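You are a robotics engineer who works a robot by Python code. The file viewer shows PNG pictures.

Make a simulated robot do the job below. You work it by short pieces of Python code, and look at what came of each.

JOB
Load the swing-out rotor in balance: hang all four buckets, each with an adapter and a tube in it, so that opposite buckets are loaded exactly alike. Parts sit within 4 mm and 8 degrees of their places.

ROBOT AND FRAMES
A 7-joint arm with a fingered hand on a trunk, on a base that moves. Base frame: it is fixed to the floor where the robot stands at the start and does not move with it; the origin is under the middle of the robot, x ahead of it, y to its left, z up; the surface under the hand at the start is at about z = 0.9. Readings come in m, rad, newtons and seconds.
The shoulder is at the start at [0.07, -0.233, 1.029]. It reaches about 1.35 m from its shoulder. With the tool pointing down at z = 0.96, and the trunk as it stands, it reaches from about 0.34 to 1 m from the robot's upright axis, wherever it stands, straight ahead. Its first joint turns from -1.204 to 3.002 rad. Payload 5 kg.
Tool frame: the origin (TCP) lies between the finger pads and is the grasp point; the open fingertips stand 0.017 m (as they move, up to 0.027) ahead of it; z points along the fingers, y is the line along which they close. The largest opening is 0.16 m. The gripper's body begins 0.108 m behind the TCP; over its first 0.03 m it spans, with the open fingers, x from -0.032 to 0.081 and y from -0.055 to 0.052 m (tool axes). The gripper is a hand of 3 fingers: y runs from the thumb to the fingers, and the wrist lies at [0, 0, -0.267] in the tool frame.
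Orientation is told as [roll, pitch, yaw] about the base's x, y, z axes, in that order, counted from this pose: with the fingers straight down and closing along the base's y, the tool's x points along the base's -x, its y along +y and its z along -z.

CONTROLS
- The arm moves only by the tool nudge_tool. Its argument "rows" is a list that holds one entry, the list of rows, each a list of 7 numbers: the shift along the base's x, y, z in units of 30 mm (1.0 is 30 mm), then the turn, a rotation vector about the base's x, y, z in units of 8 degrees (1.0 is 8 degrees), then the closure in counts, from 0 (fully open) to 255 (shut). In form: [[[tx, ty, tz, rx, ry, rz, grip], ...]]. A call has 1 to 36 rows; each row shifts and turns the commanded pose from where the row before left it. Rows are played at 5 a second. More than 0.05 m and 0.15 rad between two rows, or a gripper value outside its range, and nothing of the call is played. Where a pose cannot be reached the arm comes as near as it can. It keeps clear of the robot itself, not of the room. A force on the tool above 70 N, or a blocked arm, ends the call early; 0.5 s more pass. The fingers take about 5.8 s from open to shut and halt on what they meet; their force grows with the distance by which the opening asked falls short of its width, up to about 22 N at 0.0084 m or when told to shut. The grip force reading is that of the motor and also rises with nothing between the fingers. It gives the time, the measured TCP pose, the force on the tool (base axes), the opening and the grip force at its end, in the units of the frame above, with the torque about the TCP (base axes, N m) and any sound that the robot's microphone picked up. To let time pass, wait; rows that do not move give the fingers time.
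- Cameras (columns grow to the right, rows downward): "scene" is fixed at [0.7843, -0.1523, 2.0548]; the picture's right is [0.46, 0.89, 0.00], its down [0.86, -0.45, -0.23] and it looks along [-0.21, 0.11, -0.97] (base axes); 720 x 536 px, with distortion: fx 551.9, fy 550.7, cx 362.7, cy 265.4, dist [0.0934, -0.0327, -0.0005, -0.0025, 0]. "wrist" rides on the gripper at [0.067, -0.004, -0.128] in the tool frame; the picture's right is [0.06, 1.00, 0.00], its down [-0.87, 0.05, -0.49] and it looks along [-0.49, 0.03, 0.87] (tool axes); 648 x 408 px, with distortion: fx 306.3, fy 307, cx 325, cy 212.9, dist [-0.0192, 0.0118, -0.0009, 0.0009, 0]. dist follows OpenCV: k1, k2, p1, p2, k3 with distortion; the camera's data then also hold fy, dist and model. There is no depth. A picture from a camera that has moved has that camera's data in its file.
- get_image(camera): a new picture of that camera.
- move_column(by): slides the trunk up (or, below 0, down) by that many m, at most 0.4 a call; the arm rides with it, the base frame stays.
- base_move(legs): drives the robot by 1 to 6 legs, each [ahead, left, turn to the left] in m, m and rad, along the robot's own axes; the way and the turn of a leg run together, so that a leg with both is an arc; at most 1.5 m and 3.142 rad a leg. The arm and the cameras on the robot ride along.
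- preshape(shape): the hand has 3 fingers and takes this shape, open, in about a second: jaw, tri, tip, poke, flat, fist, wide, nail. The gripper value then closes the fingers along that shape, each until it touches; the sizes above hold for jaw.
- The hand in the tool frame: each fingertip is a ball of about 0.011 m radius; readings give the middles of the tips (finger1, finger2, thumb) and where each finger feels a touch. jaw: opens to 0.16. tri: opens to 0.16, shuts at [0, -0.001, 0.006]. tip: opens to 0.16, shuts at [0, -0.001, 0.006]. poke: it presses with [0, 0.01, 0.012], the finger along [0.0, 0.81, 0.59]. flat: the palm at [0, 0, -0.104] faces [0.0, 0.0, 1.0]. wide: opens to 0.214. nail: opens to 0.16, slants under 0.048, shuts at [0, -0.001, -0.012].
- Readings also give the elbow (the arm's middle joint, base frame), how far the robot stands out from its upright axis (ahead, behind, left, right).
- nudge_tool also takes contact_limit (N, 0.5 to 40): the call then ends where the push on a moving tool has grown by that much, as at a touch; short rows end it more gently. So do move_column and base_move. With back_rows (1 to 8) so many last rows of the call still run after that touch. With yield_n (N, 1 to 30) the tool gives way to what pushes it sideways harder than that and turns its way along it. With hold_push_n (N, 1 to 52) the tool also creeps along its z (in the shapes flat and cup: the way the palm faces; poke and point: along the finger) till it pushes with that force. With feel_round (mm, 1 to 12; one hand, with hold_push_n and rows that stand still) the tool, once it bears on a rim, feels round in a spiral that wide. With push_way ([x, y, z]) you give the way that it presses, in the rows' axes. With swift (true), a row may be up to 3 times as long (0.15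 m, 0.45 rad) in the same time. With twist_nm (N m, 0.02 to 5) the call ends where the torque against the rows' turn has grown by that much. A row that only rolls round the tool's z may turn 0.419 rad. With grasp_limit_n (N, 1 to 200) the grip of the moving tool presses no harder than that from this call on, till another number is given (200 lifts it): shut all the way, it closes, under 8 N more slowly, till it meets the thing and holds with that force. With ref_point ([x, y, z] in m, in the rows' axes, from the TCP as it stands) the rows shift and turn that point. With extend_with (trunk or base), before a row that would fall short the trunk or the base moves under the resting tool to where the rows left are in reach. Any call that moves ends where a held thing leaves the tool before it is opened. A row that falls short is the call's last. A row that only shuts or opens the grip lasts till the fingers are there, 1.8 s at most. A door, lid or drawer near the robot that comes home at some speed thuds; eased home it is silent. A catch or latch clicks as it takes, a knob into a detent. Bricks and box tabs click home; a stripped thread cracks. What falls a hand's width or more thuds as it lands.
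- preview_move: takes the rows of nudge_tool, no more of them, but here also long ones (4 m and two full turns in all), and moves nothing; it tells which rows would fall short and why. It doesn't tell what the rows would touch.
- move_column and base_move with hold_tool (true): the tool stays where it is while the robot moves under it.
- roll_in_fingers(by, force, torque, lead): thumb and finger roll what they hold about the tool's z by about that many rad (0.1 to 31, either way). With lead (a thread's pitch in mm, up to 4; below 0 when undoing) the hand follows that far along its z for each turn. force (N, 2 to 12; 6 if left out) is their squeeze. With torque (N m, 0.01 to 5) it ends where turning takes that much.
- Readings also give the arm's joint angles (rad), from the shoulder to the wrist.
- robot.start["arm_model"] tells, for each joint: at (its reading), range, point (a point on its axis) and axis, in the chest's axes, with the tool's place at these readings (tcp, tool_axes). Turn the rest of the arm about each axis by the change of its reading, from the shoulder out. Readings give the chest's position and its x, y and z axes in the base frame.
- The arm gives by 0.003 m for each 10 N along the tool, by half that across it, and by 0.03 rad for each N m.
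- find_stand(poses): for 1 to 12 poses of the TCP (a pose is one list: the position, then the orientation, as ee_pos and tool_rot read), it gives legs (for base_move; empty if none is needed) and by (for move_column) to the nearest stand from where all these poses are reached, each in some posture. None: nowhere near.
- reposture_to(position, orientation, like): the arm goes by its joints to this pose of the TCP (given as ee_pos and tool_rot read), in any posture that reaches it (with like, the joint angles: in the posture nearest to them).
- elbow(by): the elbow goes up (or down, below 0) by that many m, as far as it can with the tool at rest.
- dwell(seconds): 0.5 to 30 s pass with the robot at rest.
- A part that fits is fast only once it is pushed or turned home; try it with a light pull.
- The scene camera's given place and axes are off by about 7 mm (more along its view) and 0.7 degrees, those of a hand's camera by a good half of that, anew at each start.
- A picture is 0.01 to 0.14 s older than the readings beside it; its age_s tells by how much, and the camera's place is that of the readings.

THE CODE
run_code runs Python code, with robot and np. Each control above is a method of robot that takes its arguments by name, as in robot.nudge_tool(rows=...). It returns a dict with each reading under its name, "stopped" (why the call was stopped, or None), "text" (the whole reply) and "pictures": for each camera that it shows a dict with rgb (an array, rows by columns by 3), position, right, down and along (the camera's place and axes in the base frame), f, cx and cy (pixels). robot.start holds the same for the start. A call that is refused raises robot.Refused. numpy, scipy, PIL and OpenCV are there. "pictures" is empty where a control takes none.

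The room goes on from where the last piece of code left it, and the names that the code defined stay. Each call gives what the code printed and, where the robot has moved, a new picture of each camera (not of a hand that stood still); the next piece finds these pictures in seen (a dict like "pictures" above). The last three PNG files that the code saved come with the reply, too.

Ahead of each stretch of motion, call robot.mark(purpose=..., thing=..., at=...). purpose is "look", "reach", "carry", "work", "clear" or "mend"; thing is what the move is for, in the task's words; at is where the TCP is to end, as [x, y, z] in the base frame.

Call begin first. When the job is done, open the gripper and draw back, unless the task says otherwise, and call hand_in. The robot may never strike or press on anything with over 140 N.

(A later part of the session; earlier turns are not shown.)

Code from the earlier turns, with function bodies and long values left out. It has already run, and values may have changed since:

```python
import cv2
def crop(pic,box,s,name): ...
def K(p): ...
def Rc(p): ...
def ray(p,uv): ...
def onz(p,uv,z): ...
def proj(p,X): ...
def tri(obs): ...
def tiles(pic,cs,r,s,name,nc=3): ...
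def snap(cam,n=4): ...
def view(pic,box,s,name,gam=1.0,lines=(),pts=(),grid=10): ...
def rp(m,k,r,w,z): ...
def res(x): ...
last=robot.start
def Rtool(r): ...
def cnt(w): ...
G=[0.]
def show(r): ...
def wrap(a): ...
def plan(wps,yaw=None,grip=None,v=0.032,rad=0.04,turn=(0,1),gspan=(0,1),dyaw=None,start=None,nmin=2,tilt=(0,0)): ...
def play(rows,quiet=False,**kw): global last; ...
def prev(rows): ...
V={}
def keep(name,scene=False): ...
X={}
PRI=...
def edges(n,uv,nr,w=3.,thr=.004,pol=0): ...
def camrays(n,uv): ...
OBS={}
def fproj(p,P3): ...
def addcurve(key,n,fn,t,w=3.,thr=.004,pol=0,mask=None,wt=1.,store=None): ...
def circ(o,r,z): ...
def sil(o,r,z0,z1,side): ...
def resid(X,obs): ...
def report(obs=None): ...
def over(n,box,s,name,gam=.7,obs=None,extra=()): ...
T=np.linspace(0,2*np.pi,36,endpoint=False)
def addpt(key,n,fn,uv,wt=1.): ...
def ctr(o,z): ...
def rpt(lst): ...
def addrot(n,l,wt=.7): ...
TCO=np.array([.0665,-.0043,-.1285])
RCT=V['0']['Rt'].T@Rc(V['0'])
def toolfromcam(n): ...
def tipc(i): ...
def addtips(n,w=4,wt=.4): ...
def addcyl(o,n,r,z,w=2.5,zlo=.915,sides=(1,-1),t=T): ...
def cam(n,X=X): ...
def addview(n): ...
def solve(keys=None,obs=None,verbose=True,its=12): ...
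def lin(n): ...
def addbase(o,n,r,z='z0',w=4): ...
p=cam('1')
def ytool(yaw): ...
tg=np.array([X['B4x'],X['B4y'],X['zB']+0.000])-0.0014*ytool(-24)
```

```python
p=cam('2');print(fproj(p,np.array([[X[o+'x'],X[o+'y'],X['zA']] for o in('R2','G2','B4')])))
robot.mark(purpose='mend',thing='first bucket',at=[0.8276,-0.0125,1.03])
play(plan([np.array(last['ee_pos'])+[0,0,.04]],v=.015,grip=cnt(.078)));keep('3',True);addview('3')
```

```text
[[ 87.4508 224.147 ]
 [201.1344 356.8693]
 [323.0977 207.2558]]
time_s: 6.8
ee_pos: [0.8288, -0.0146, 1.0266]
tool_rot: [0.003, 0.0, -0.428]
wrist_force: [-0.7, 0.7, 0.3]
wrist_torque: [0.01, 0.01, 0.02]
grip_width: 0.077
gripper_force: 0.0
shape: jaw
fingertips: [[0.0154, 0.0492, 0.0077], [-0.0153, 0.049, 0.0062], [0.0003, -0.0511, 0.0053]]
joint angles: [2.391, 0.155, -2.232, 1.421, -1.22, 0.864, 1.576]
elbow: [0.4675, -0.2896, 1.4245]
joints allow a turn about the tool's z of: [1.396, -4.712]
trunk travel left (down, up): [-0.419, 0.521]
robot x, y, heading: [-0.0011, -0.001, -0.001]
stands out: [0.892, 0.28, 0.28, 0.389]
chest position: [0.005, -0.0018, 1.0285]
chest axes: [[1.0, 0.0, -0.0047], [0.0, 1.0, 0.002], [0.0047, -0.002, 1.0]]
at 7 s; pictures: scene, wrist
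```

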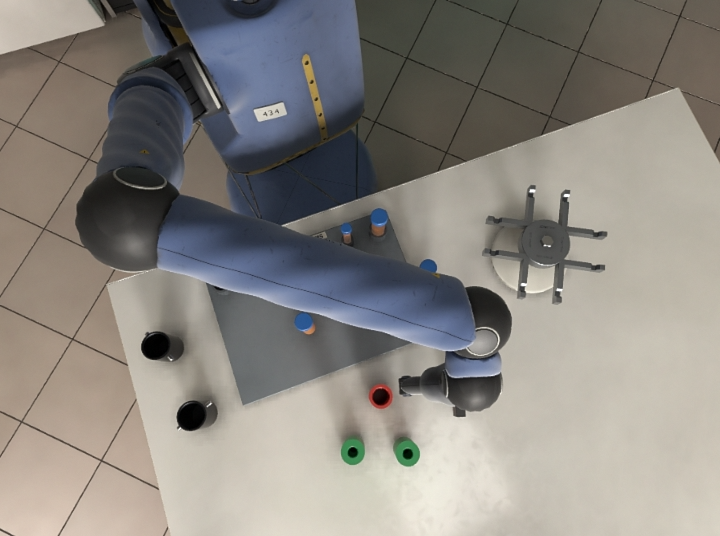

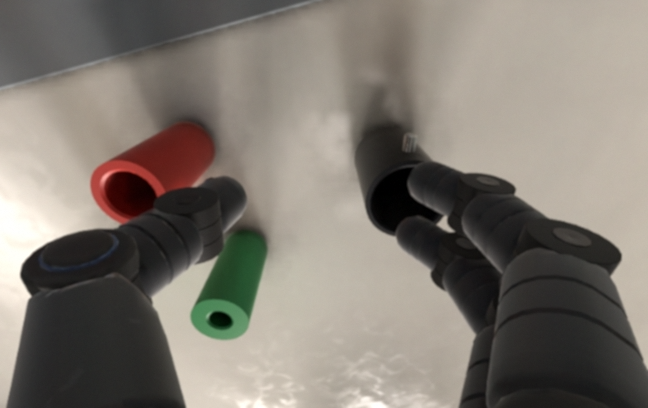

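```python
for n in('2','3'): toolfromcam(n)
PRI['zB']=(.9867,.001)
q=onz(cam('3'),(408,199),X['zB']);X.update(B5x=q[0],B5y=q[1]);print(q)
for w in(5,2.5):
    addcurve('B5','3',circ('B5','rB','zB'),np.linspace(0,2*np.pi,60),w=w,mask=lambda u:u[0]<394)
    addcurve('B5s1','3',sil('B5','rB',.92,.98,1),np.linspace(0,1,8),w=w)
    for n in('2','3'):
        addcyl('G2',n,'rA','zA',w=w);addcurve('R2',n,circ('R2','rA','zA'),T,w=2.5,mask=lambda u:u[1]<(220 if n=='2' else 195));addtips(n,wt=.2)
        OBS.pop((n,'f1'),None);OBS.pop((n,'f2'),None)
    solve(verbose=w<3)
over('3',(330,110,490,260),8,'a.png',gam=.5)
```

```text
[0.8587 0.0271 0.9868]
wtx -0.0009±0.6; wty -0.0030±0.5; wtz -0.0036±0.9; wrx 0.0036±1.6; wry 0.0034±2.1; wrz -0.0074±3.0; stx -0.0004±4.6; sty -0.0018±4.4; stz 0.0076±3.6; srx -0.0040±4.1; sry -0.0029±4.3; srz 0.0009±3.5; wb -0.2852±48.4; sb 0.0448±60.0; rtip 0.0102±0.5; B4x 0.8286±0.6; B4y -0.0129±0.6; R2x 0.7945±0.7; R2y -0.1247±0.8; G1x 0.8560±1.0; G1y -0.2145±1.0; G2x 0.9040±0.9; G2y -0.1283±0.8; rB 0.0267±0.1; rA 0.0217±0.1; zB 0.9863±0.8; zA 0.9966±0.9; cx 0.6849±1.1; cy 0.2924±1.8; th -0.6321±3.8; zt 1.0142±2.7; h 0.0239±0.7; L 0.1136±0.8; w1 0.0285±0.3; w2 0.0384±0.3; rc 0.0863±0.8; rn1 0.0910±1.0; rn2 0.0996±1.2; dn 0.0115±0.9; rth 0.0114±0.5; z0 0.9039±50.0; B5x 0.8610±0.7; B5y 0.0274±0.5
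at 7 s; pictures: a.png
```

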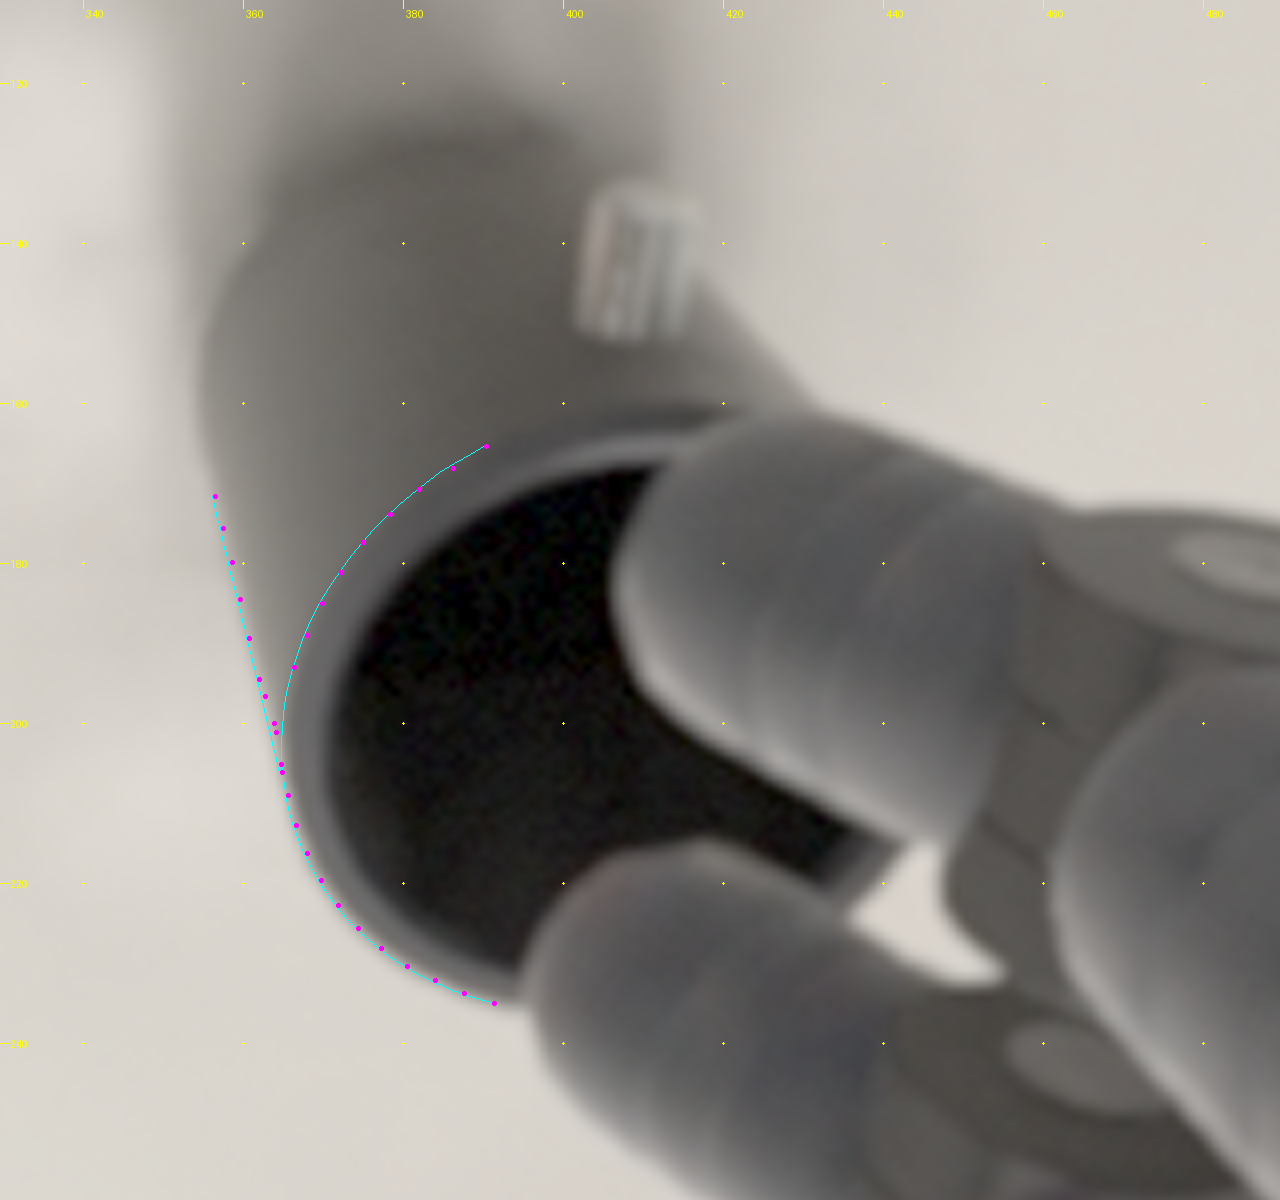

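```python
p=cam('3');A=onz(p,(410.3,134.3),.968);c=np.array([X['B5x'],X['B5y'],.968]);d=c-A;ya=np.degrees(np.arctan2(d[1],d[0]));print(np.linalg.norm(d),ya)
tg=np.array([X['B5x'],X['B5y'],X['zB']])-0.0014*ytool(ya)
robot.mark(purpose='reach',thing='first bucket',at=tg.tolist())
play(plan([tg+[0,0,.036],tg+[0,0,.022]],yaw=ya,grip=cnt(.07),v=.02),quiet=True)
play(plan([tg],v=.01),contact_limit=4);keep('4');addview('4');toolfromcam('4')
```

```text
0.036511506197030245 -22.469182682812782
time_s: 9.5
ee_pos: [0.8595, 0.0266, 0.9878]
tool_rot: [-0.003, 0.0, -0.391]
wrist_force: [0.7, -0.3, 0.8]
wrist_torque: [-0.02, -0.03, 0.01]
grip_width: 0.0711
gripper_force: 0.0
shape: jaw
fingertips: [[0.0152, 0.046, 0.0067], [-0.0154, 0.0465, 0.0056], [0.0003, -0.0464, 0.0042]]
joint angles: [2.321, 0.072, -2.253, 1.326, -1.185, 0.862, 1.552]
elbow: [0.4968, -0.2454, 1.3961]
joints allow a turn about the tool's z of: [1.571, -4.712]
trunk travel left (down, up): [-0.419, 0.521]
robot x, y, heading: [-0.0011, -0.001, -0.001]
stands out: [0.924, 0.28, 0.28, 0.341]
chest position: [0.0053, -0.0015, 1.0283]
chest axes: [[1.0, 0.0, -0.0049], [0.0, 1.0, 0.0017], [0.0049, -0.0017, 1.0]]
at 10 s; pictures: scene, wrist
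```

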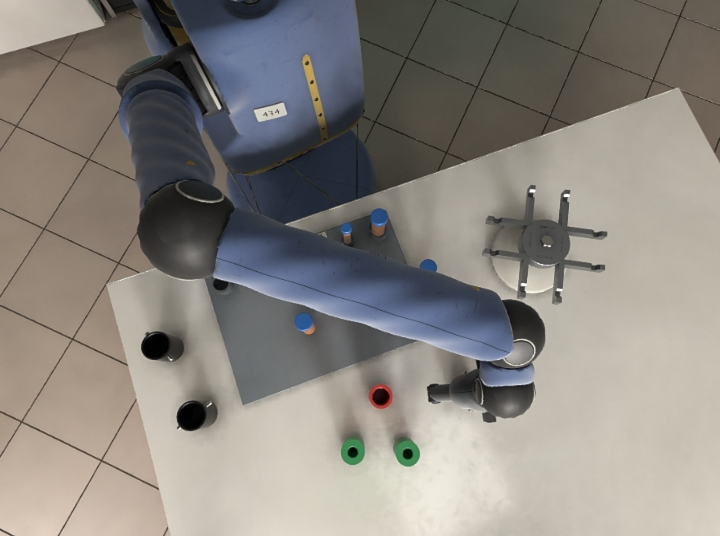

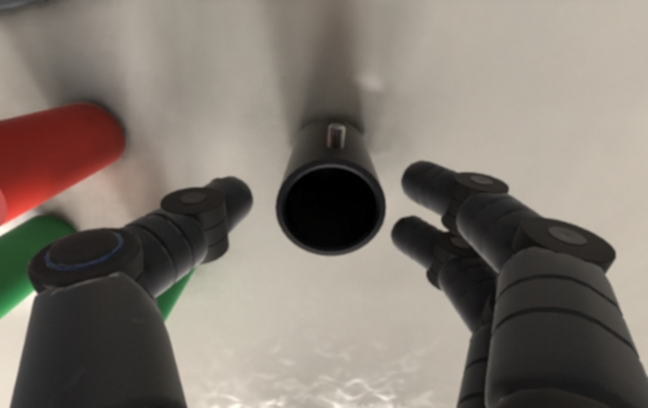

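```python
addcyl('B5','4','rB','zB',w=4);addtips('4',wt=.2);solve(verbose=False);addcyl('B5','4','rB','zB',w=2.5);solve()
def close(dz=0,lim=14,dxy=(0,0)):
    return play([[dxy[0]/.03,dxy[1]/.03,dz/.03,0,0,0,G[0]+4]]*(1 if (dz or any(dxy)) else 0)+[[0,0,0,0,0,0,255]],grasp_limit_n=lim)
close(-.003,14);keep('5');addview('5');toolfromcam('5')
view(V['5'],(200,100,460,290),5,'a.png',.6,grid=20)
```

```text
wtx -0.0008±0.6; wty -0.0027±0.4; wtz -0.0038±0.8; wrx 0.0045±1.4; wry 0.0049±2.0; wrz -0.0095±2.9; stx -0.0004±4.6; sty -0.0017±4.4; stz 0.0066±3.5; srx -0.0041±4.1; sry -0.0029±4.3; srz -0.0017±3.4; wb -0.2842±48.0; sb 0.0355±60.0; rtip 0.0102±0.4; B4x 0.8289±0.5; B4y -0.0124±0.5; R2x 0.7951±0.7; R2y -0.1243±0.7; G1x 0.8569±1.0; G1y -0.2141±1.0; G2x 0.9047±0.8; G2y -0.1276±0.7; rB 0.0268±0.1; rA 0.0217±0.1; zB 0.9860±0.8; zA 0.9965±0.9; cx 0.6843±1.1; cy 0.2928±1.8; th -0.6295±3.7; zt 1.0144±2.6; h 0.0239±0.7; L 0.1137±0.8; w1 0.0285±0.3; w2 0.0384±0.3; rc 0.0863±0.8; rn1 0.0911±1.0; rn2 0.0997±1.2; dn 0.0115±0.9; rth 0.0112±0.4; z0 0.9039±50.0; B5x 0.8614±0.6; B5y 0.0284±0.5
time_s: 11.3
ee_pos: [0.8593, 0.0262, 0.9834]
tool_rot: [-0.003, 0.0, -0.391]
wrist_force: [-0.2, 0.6, -0.6]
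wrist_torque: [0.02, 0.02, -0.02]
grip_width: 0.0453
gripper_force: 14.0
shape: jaw
fingertips: [[0.0149, 0.0325, 0.007], [-0.0155, 0.0346, 0.0057], [-0.0003, -0.0347, 0.0051]]
touch: [[0.0119, 0.0261, 0.0071], [-0.0123, 0.026, 0.0063], [-0.0023, -0.0243, 0.0048]]
joint angles: [2.318, 0.073, -2.251, 1.33, -1.183, 0.857, 1.553]
elbow: [0.4964, -0.2475, 1.3923]
joints allow a turn about the tool's z of: [1.571, -4.712]
trunk travel left (down, up): [-0.419, 0.521]
robot x, y, heading: [-0.0011, -0.001, -0.001]
stands out: [0.924, 0.28, 0.28, 0.343]
chest position: [0.0053, -0.0014, 1.0282]
chest axes: [[1.0, 0.0, -0.005], [0.0, 1.0, 0.0017], [0.005, -0.0017, 1.0]]
at 11 s; pictures: scene, wrist, a.png
```

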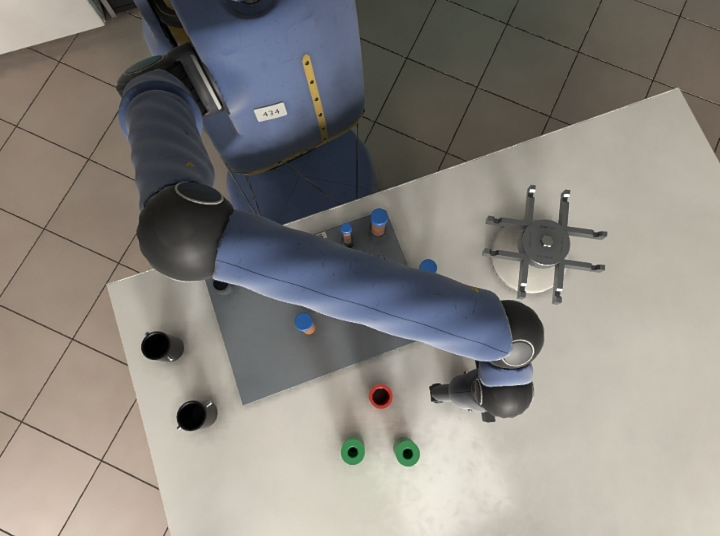

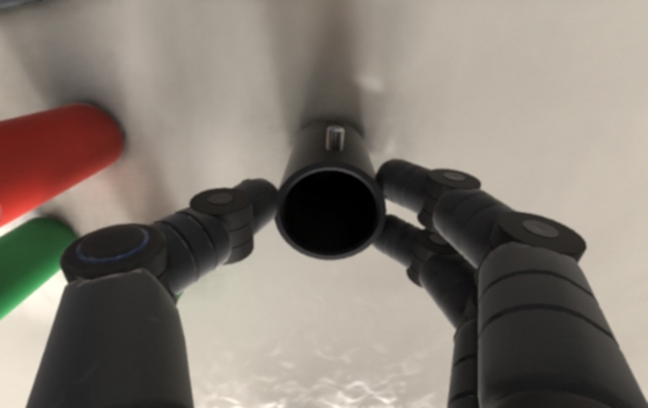

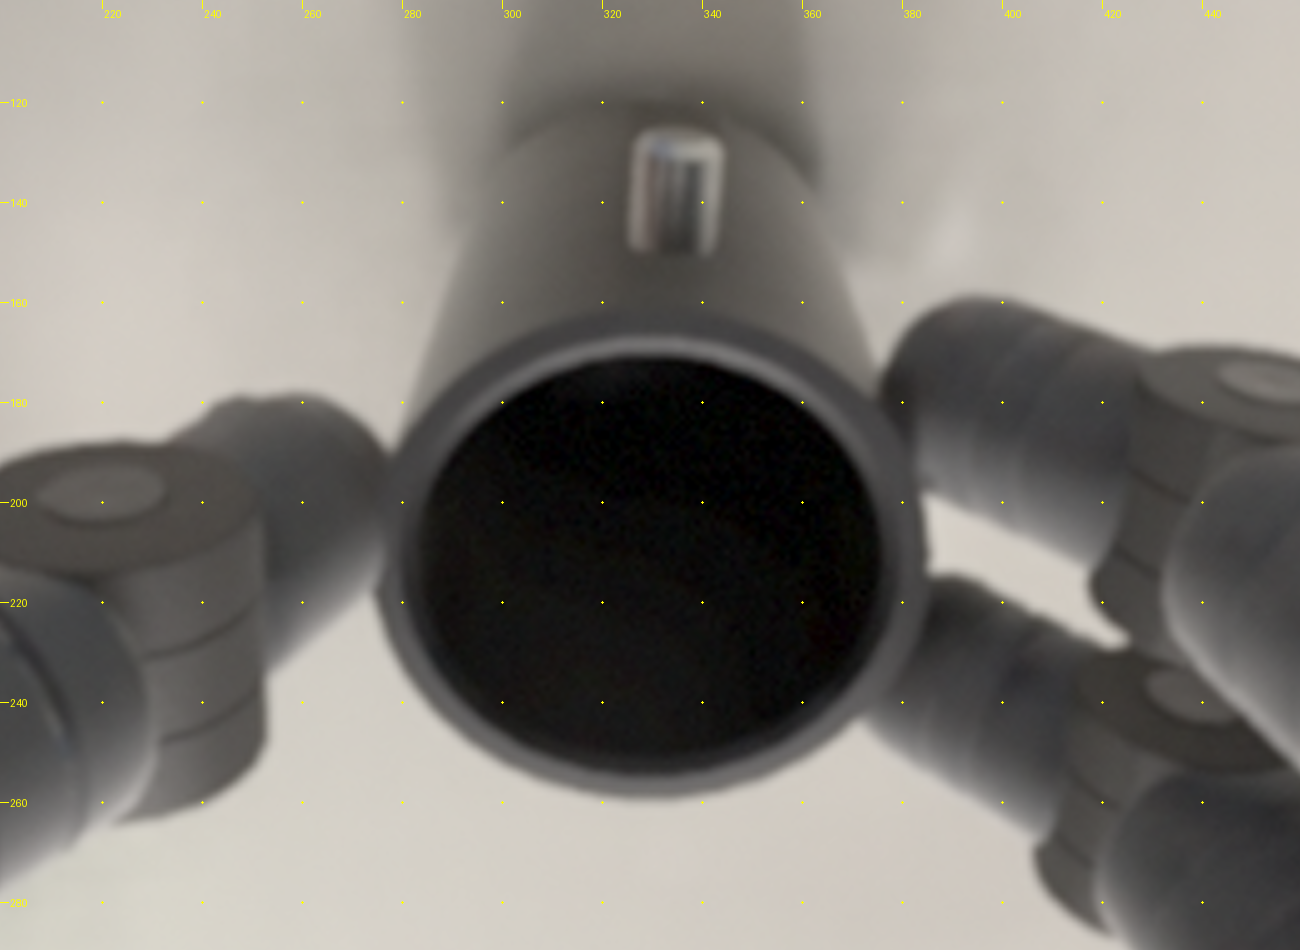

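```python
def fork(k):
    c=rp(X,k,(X['rn1']+X['rn2'])/2,0,X['zt']);return c,np.degrees(wrap(X['th']+k*np.pi/2+np.pi/2))
c,ya=fork(3);print(c,ya)
e=np.array(last['ee_pos']);tg=c-0.0014*ytool(ya)
rows=plan([e+[0,0,.09],[.72,.14,1.135],[tg[0],tg[1],1.115]],yaw=ya,turn=(.2,1))
r=prev(rows)
if 'every row is in reach' in r['text']:
    robot.mark(purpose='carry',thing='first bucket',at=[tg[0],tg[1],1.025])
    play(rows);keep('6',True);addview('6');toolfromcam('6')
```

```text
[0.6281 0.2157 1.0144] -36.067780283169334
every row is in reach
fingertips at the last pose, as now bent (base frame): [[0.635, 0.25, 1.108], [0.66, 0.233, 1.109], [0.608, 0.187, 1.11]]
time_s: 14.8
ee_pos: [0.6269, 0.2151, 1.1157]
tool_rot: [-0.002, -0.004, -0.628]
wrist_force: [0.6, -0.4, -1.9]
wrist_torque: [0.01, 0.03, -0.02]
grip_width: 0.045
gripper_force: 14.0
shape: jaw
fingertips: [[0.0149, 0.0325, 0.007], [-0.0155, 0.0346, 0.0057], [-0.0003, -0.0347, 0.0051]]
touch: [[0.0117, 0.0258, 0.0062], [-0.0132, 0.0259, 0.0056], [-0.0025, -0.0242, 0.0057]]
joint angles: [2.539, -0.035, -1.927, 1.522, -1.239, 0.983, 2.171]
elbow: [0.3994, -0.1797, 1.4824]
joints allow a turn about the tool's z of: [0.873, -5.934]
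trunk travel left (down, up): [-0.419, 0.521]
robot x, y, heading: [-0.0011, -0.001, -0.001]
stands out: [0.697, 0.28, 0.295, 0.307]
chest position: [0.0046, -0.0013, 1.0293]
chest axes: [[1.0, 0.0, -0.0038], [0.0, 1.0, 0.0007], [0.0038, -0.0007, 1.0]]
at 15 s; pictures: scene, wrist
```

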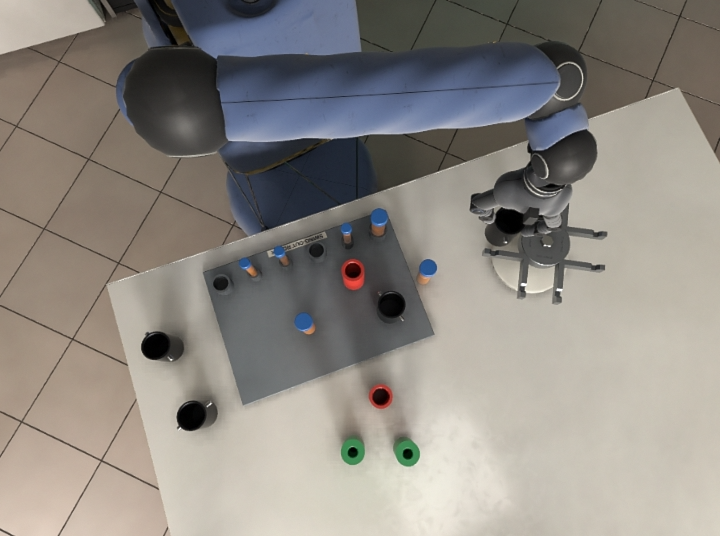

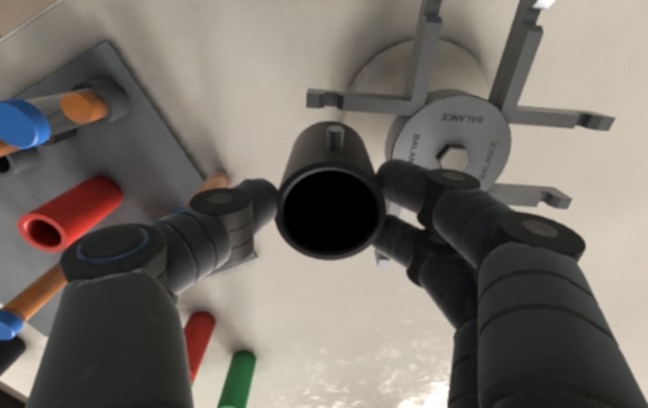

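```python
def val(X,a):
    if not isinstance(a,str): return a
    return -X[a[1:]] if a[0]=='-' else X[a]
def zval(X,z): return X['zt']-{'t':0,'b':X['h'],'n':X['dn']}[z]
def rline(k,a,b,thk='th'):
    def f(X,p,t):
        m={'th':X[thk],'cx':X['cx'],'cy':X['cy']}
        A=rp(m,k,val(X,a[0]),val(X,a[1]),zval(X,a[2]));B=rp(m,k,val(X,b[0]),val(X,b[1]),zval(X,b[2]))
        return A+t[:,None]*(B-A)
    return f
def addarm(n,k,s,w=2.5,mask=None,thk='th',thr=.025,r0=.055):
    p=cam(n);a=X[thk]+k*np.pi/2;d=p['position'][:2]-[X['cx'],X['cy']];cr=d@[np.cos(a),np.sin(a)];cw=d@[-np.sin(a),np.cos(a)]
    lo,hi=('w1','w2') if s>0 else ('-w2','-w1')
    zlo='b' if cw<val(X,lo) else 't';zhi='b' if cw>val(X,hi) else 't';ze='b' if cr>X['L'] else 't'
    for nm,ww,z in(('lo',lo,zlo),('hi',hi,zhi)):
        addcurve(f'arm{k}{s}{nm}',n,rline(k,(r0,ww,z),(.108 if z=='b' else .083,ww,z),thk),np.linspace(0,1,6),w=w,thr=thr,mask=mask)
    addcurve(f'arm{k}{s}e',n,rline(k,('L',lo,ze),('L',hi,ze),thk),np.linspace(.3,.7,3),w=w,thr=thr,mask=mask)
def wire(n,thk='th'):
    p=cam(n);L=[];m={'th':X[thk],'cx':X['cx'],'cy':X['cy']};zt=X['zt'];ro=X['rn1']+X['rn2']-X['rc'];c=X['rn1']-X['rc']
    prof=[(.04,zt),(X['rc'],zt),(X['rn1'],zt-c),(X['rn1'],zt-X['dn']),(X['rn2'],zt-X['dn']),(X['rn2'],zt-c),(ro,zt),(X['L'],zt),(X['L'],zt-X['h']),(.04,zt-X['h'])]
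    for k in range(4):
        for w in('w1','w2','-w1','-w2'): L.append(fproj(p,np.array([rp(m,k,r,val(X,w),z) for r,z in prof])))
    return L
for w in(5,2.5):
    for k,s in((3,-1),(2,1),(2,-1),(1,1),(1,-1)): addarm('6',k,s,w)
    for k in(0,1):
        for s in(1,-1): addarm('0',k,s,2.5)
    for k in range(4):
        for s in(1,-1): addarm('S3',k,s,1.5)
    addcyl('G2','6','rA','zA',w=w)
    solve(verbose=w<3)
over('6',(290,0,630,220),4,'a.png',extra=wire('6'))
view(V['6'],(295,75,385,165),12,'b.png',.6)
view(V['6'],(0,60,240,360),4,'c.png',.8,grid=20)
```

```text
wtx -0.0005±0.5; wty -0.0028±0.4; wtz -0.0038±0.8; wrx 0.0035±1.3; wry 0.0042±1.4; wrz -0.0090±2.1; stx -0.0013±3.6; sty -0.0046±3.7; stz 0.0060±2.6; srx -0.0068±3.3; sry -0.0021±3.5; srz -0.0014±2.2; wb -0.2961±43.9; sb -0.0208±43.9; rtip 0.0101±0.4; B4x 0.8291±0.5; B4y -0.0123±0.5; R2x 0.7952±0.6; R2y -0.1244±0.7; G1x 0.8570±0.8; G1y -0.2145±0.8; G2x 0.9050±0.7; G2y -0.1279±0.7; rB 0.0268±0.1; rA 0.0217±0.1; zB 0.9858±0.8; zA 0.9964±0.9; cx 0.6845±0.7; cy 0.2929±0.7; th -0.6299±2.2; zt 1.0150±1.1; h 0.0243±0.4; L 0.1135±0.3; w1 0.0283±0.1; w2 0.0385±0.1; rc 0.0863±0.4; rn1 0.0909±0.8; rn2 0.0995±1.0; dn 0.0115±0.7; rth 0.0112±0.4; z0 0.9039±50.0; B5x 0.8617±0.6; B5y 0.0284±0.4
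at 15 s; pictures: a.png, b.png, c.png
```

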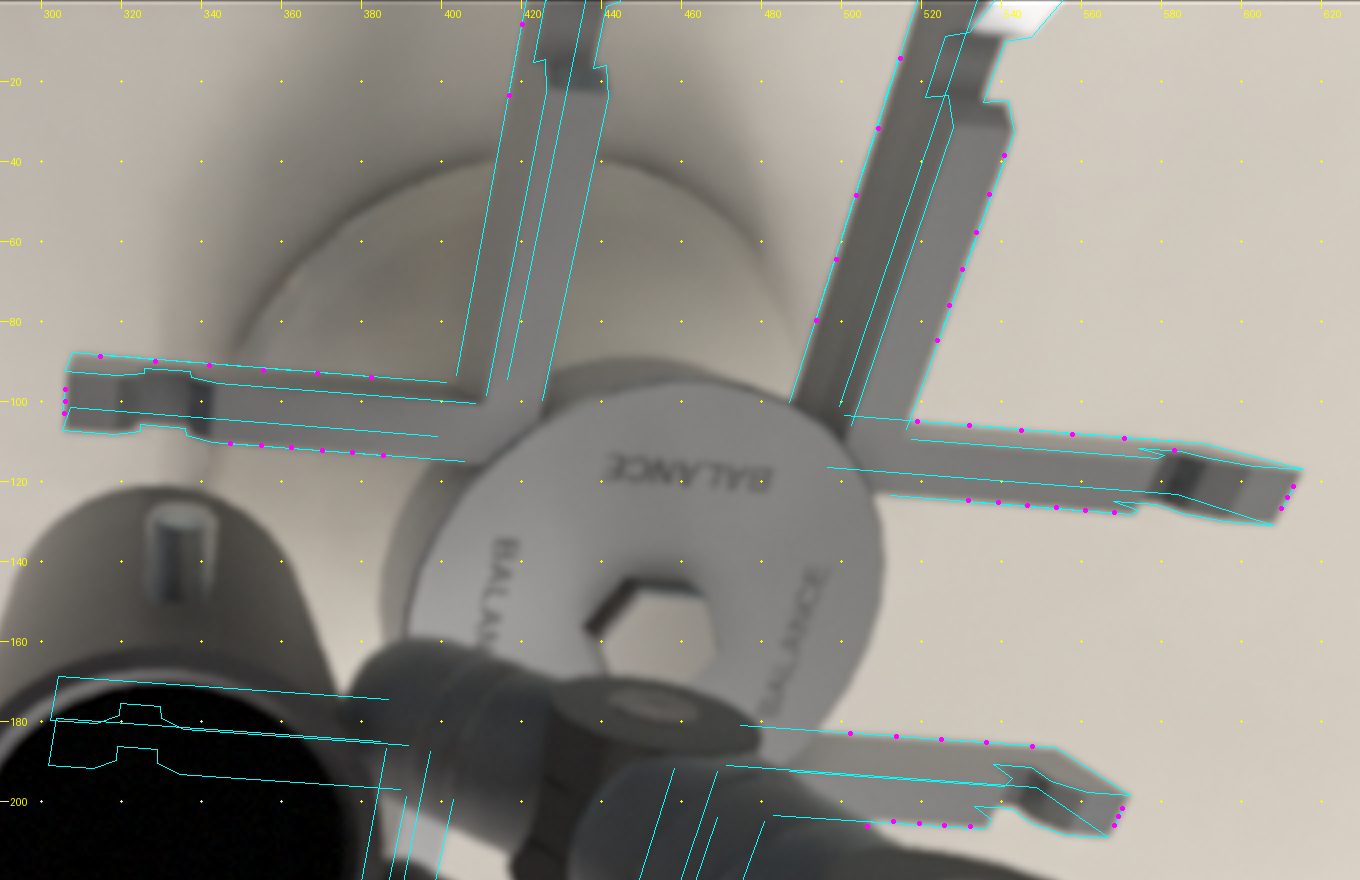

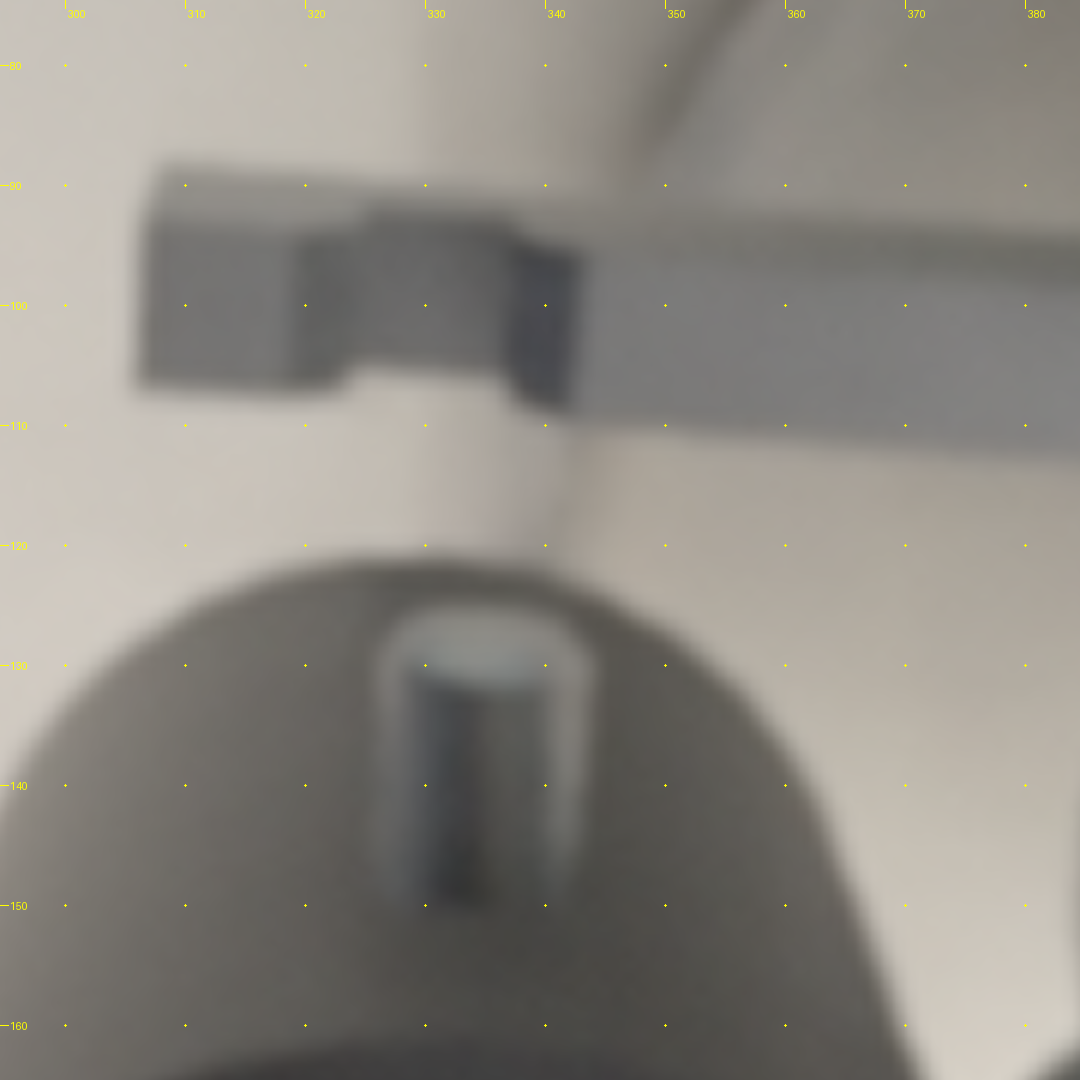

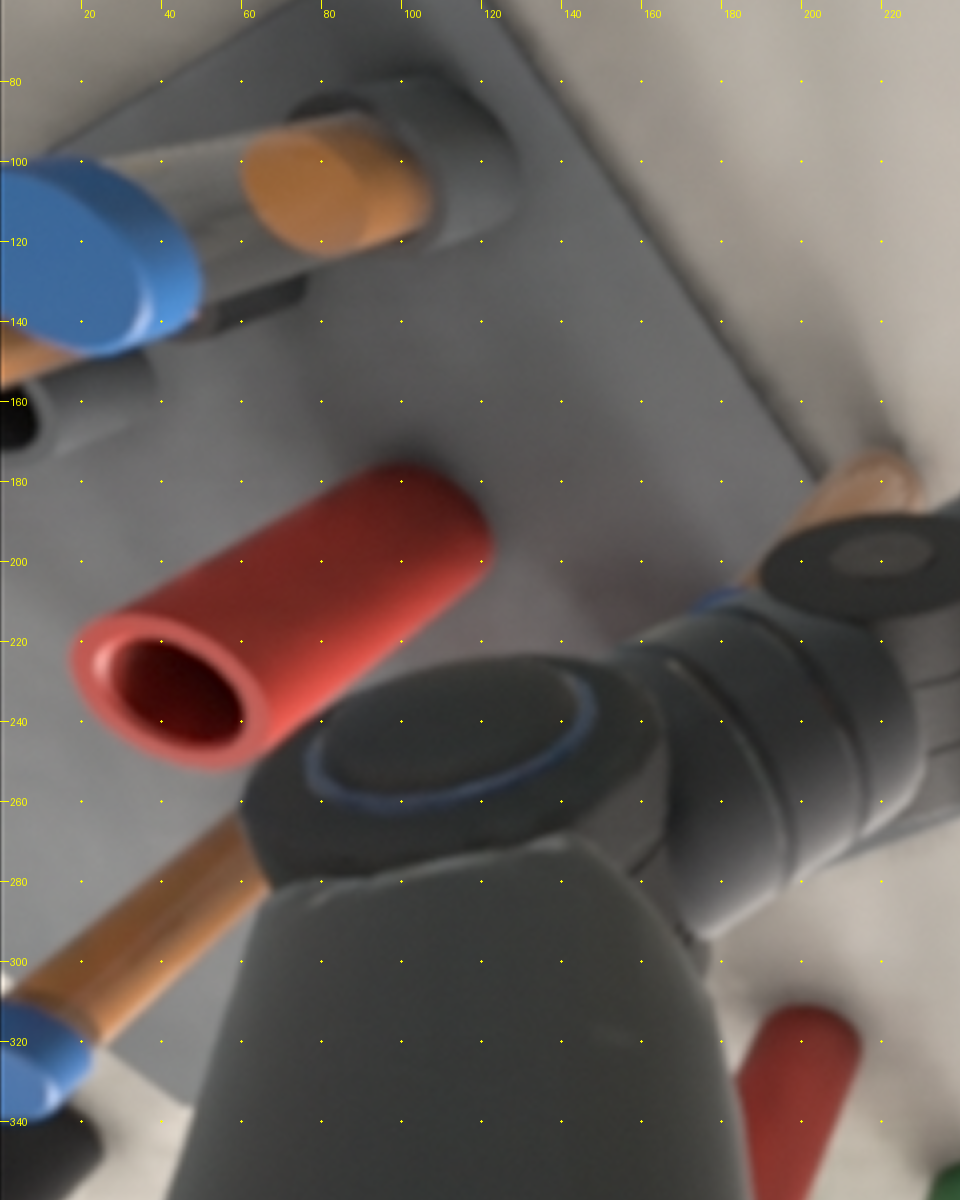

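```python
def axes(X,o):
    a=np.array([X[o+'a'],X[o+'b'],-1.]);a/=np.linalg.norm(a);u=np.array([1.,0,0])-a*a[0];u/=np.linalg.norm(u);v=np.cross(u,a)
    return np.array([X[o+'x'],X[o+'y'],X[o+'z']]),a,u,v
def tcirc(o,r,d):
    def f(X,p,t):
        c,a,u,v=axes(X,o);return c+a*val(X,d)+val(X,r)*(np.cos(t)[:,None]*u+np.sin(t)[:,None]*v)
    return f
def tsil(o,r,d0,d1,side):
    def f(X,p,t):
        c,a,u,v=axes(X,o);d=p['position']-c;D=np.hypot(d@u,d@v);an=np.arctan2(d@v,d@u)+side*np.arccos(min(1,X[r]/D))
        return c+X[r]*(np.cos(an)*u+np.sin(an)*v)+(d0+(d1-d0)*t)[:,None]*a
    return f
def heldfit(n,r,H,dz=.003,fitH=False,ws=(5,2.5,2),name='a.png',tiltsd=.05):
    p=cam(n);c=p['ee']+p['Rt']@[0,.0015,-dz];X.update(Hx=c[0],Hy=c[1],Hz=c[2],Ha=0.,Hb=0.);O={}
    PRI['Ha']=PRI['Hb']=(0,tiltsd)
    an=np.arctan2(*(p['position']-c)[1::-1])
    for w in ws:
        addcurve('far',n,tcirc('H',r,0),an+np.pi+np.linspace(-1.2,.7,16),w=w,store=O,thr=.03)
        addcurve('near',n,tcirc('H',r,0),an+np.linspace(-.8,1.,14),w=min(w,3),store=O)
        for s in(1,-1): addcurve('s%d'%s,n,tsil('H',r,.028,.072,s),np.linspace(0,1,10),w=w,store=O,thr=.02)
        addcurve('bot',n,tcirc('H',r,H),an+np.linspace(-1,1,16),w=min(w,3),store=O,thr=.02)
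        solve(['Hx','Hy','Hz','Ha','Hb']+([H] if fitH else []),O,verbose=w==ws[-1])
    c,a,u,v=axes(X,'H');b=c+a*X[H]
    print('top',c,'bottom',b,'in tool',p['Rt'].T@(c-p['ee']),p['Rt'].T@(b-p['ee']))
    if name: over(n,(240,90,420,280),5,name,obs=O)
    return c,b
X['HB']=.082;PRI['HB']=(.082,.003)
top,bot=heldfit('6','rB','HB',fitH=True)
def infork(k,P_):
    c,_=fork(k);a=X['th']+k*np.pi/2;d=np.array(P_)-c
    return np.round(1000*np.array([d[0]*np.cos(a)+d[1]*np.sin(a),-d[0]*np.sin(a)+d[1]*np.cos(a),d[2]]),1)
print(infork(3,top),infork(3,bot),infork(3,cam('6')['ee']))
p=cam('6')
for d in(.016,.018,.02,.022,.024):
    q=onz(p,(335,128.5),top[2]-d);print(d,infork(3,q),np.linalg.norm((q-top)[:2]))
print([infork(3,onz(p,u,X['zt'])) for u in((318.5,100),(342.5,102.5))])
```

```text
Hx 0.6294±0.1; Hy 0.2162±0.1; Hz 1.1181±0.2; Ha 0.0078±2.5; Hb -0.0052±2.3; HB 0.0805±1.1
top [0.6294 0.2162 1.1181] bottom [0.63   0.2157 1.0376] in tool [-0.001   0.002  -0.0033] [-0.0015  0.0022  0.0773]
[ -0.7   0.7 103.1] [-0.8  1.4 22.6] [ 1.3 -0.3 99.9]
0.016 [ -0.5 -36.2  87.1] 0.03691200627000365
0.018 [ -0.6 -35.7  85.1] 0.036419095671543736
0.02 [ -0.6 -35.2  83.1] 0.035926408944831616
0.022 [ -0.7 -34.7  81.1] 0.035433955428253415
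0.024 [ -0.8 -34.2  79.1] 0.034941744982092245
[array([  9.1, -34.1,   0. ]), array([ -8.2, -33.6,   0. ])]
at 15 s; pictures: a.png
```

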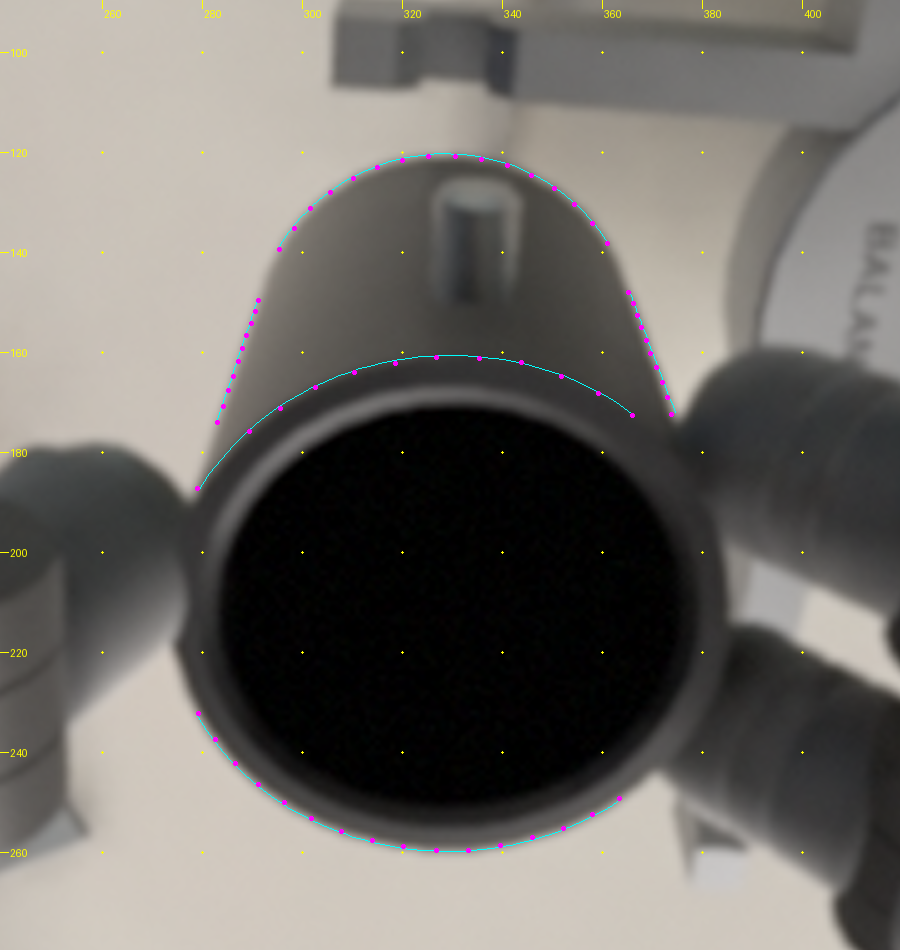

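```python
def fvec(k,r,w,z):
    a=X['th']+k*np.pi/2;return np.array([r*np.cos(a)-w*np.sin(a),r*np.sin(a)+w*np.cos(a),z])/1000
for d in(.010,.012,.014,.016): print(d,np.linalg.norm((onz(p,(334,150.5),top[2]-d)-top)[:2]))
e=np.array(last['ee_pos'])
play(plan([e+fvec(3,1,-1,-12),e+fvec(3,1,-1,-79)],v=.012,rad=.005),contact_limit=3);keep('7');addview('7');toolfromcam('7')
```

```text
0.01 0.028331889867829155
0.012 0.027692547721453804
0.014 0.027053559945257773
0.016 0.026414952256303036
time_s: 18.7
ee_pos: [0.6268, 0.2139, 1.0374]
tool_rot: [-0.004, 0.001, -0.636]
wrist_force: [0.5, 0.0, -1.8]
wrist_torque: [-0.01, -0.03, 0.0]
grip_width: 0.045
gripper_force: 14.4
shape: jaw
fingertips: [[0.0149, 0.0325, 0.007], [-0.0155, 0.0346, 0.0057], [-0.0003, -0.0347, 0.0051]]
touch: [[0.0123, 0.0261, 0.0064], [-0.0129, 0.026, 0.0059], [-0.0024, -0.0247, 0.0059]]
joint angles: [2.442, -0.009, -1.901, 1.632, -1.173, 0.848, 2.302]
elbow: [0.4413, -0.1926, 1.4503]
joints allow a turn about the tool's z of: [0.698, -4.189]
trunk travel left (down, up): [-0.419, 0.521]
robot x, y, heading: [-0.0011, -0.001, -0.001]
stands out: [0.697, 0.28, 0.294, 0.31]
chest position: [0.0049, -0.0014, 1.0295]
chest axes: [[1.0, 0.0, -0.0041], [0.0, 1.0, 0.0009], [0.0041, -0.0009, 1.0]]
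at 19 s; pictures: scene, wrist
```

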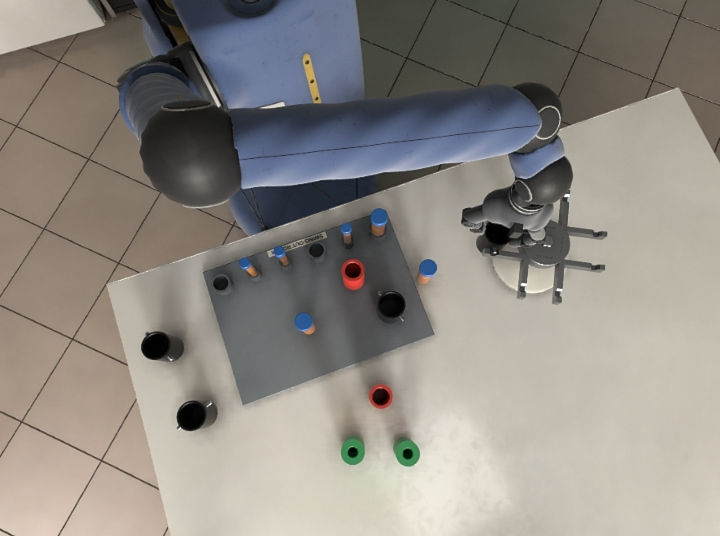

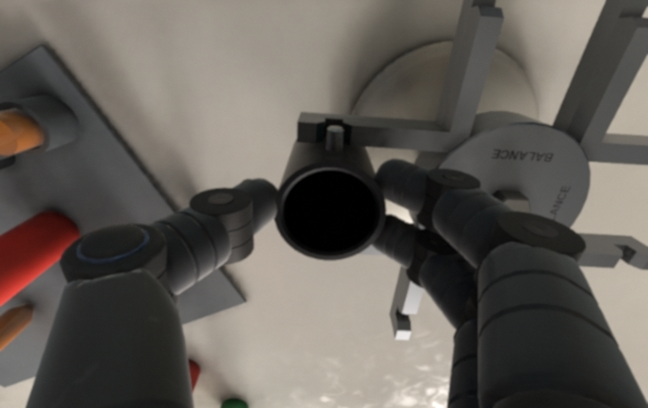

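```python
for k,s in((3,-1),(2,1),(2,-1),(1,1)): addarm('7',k,s,3)
OBS.pop(('7','arm3-1hi'),None)
solve(verbose=False)
p=cam('7');top=p['ee']+p['Rt']@[-.001,.002,-.0033];o=infork(3,top);print(o,infork(3,onz(p,(335,128.5),top[2]-.0183)),X['zt'],X['cx'],X['cy'],X['th'])
e=np.array(last['ee_pos'])
if abs(o[0])<1.5 and abs(o[1])<1.5:
    play(plan([e+fvec(3,.2-o[0],-o[1],-5),e+fvec(3,.2-o[0],-o[1],-(o[2]-9.3))],v=.003,rad=.002),contact_limit=2.5);keep('8');addview('8');toolfromcam('8')
    p=cam('8');print(infork(3,p['ee']+p['Rt']@[-.001,.002,-.0033]))
    over('8',(240,90,460,280),5,'a.png',gam=.5)
```

```text
[-0.  -1.  23.8] [ -0.1 -37.4   5.5] 1.0157010984806623 0.6843781794256457 0.2924300244008131 -0.6292686968194081
time_s: 20.6
ee_pos: [0.6269, 0.212, 1.0241]
tool_rot: [-0.004, 0.001, -0.636]
wrist_force: [-1.6, 1.2, -0.3]
wrist_torque: [0.02, 0.04, 0.01]
grip_width: 0.045
gripper_force: 13.6
shape: jaw
fingertips: [[0.0149, 0.0325, 0.007], [-0.0155, 0.0346, 0.0057], [-0.0003, -0.0347, 0.0051]]
touch: [[0.0122, 0.026, 0.007], [-0.0128, 0.0263, 0.0063], [-0.0018, -0.0252, 0.0047]]
joint angles: [2.424, -0.003, -1.897, 1.646, -1.168, 0.826, 2.313]
elbow: [0.4487, -0.1955, 1.4433]
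joints allow a turn about the tool's z of: [0.698, -4.189]
trunk travel left (down, up): [-0.42, 0.52]
robot x, y, heading: [-0.0011, -0.001, -0.001]
stands out: [0.697, 0.28, 0.293, 0.31]
chest position: [0.0047, -0.0014, 1.0295]
chest axes: [[1.0, 0.0, -0.0039], [0.0, 1.0, 0.0009], [0.0039, -0.0009, 1.0]]
stopped in row 7: the force on the tool changed by as much as was asked; the commanded pose now lies on the row's line, as far along as the tool got
[ 0.8  1.3 11.4]
at 21 s; pictures: scene, wrist, a.png
```

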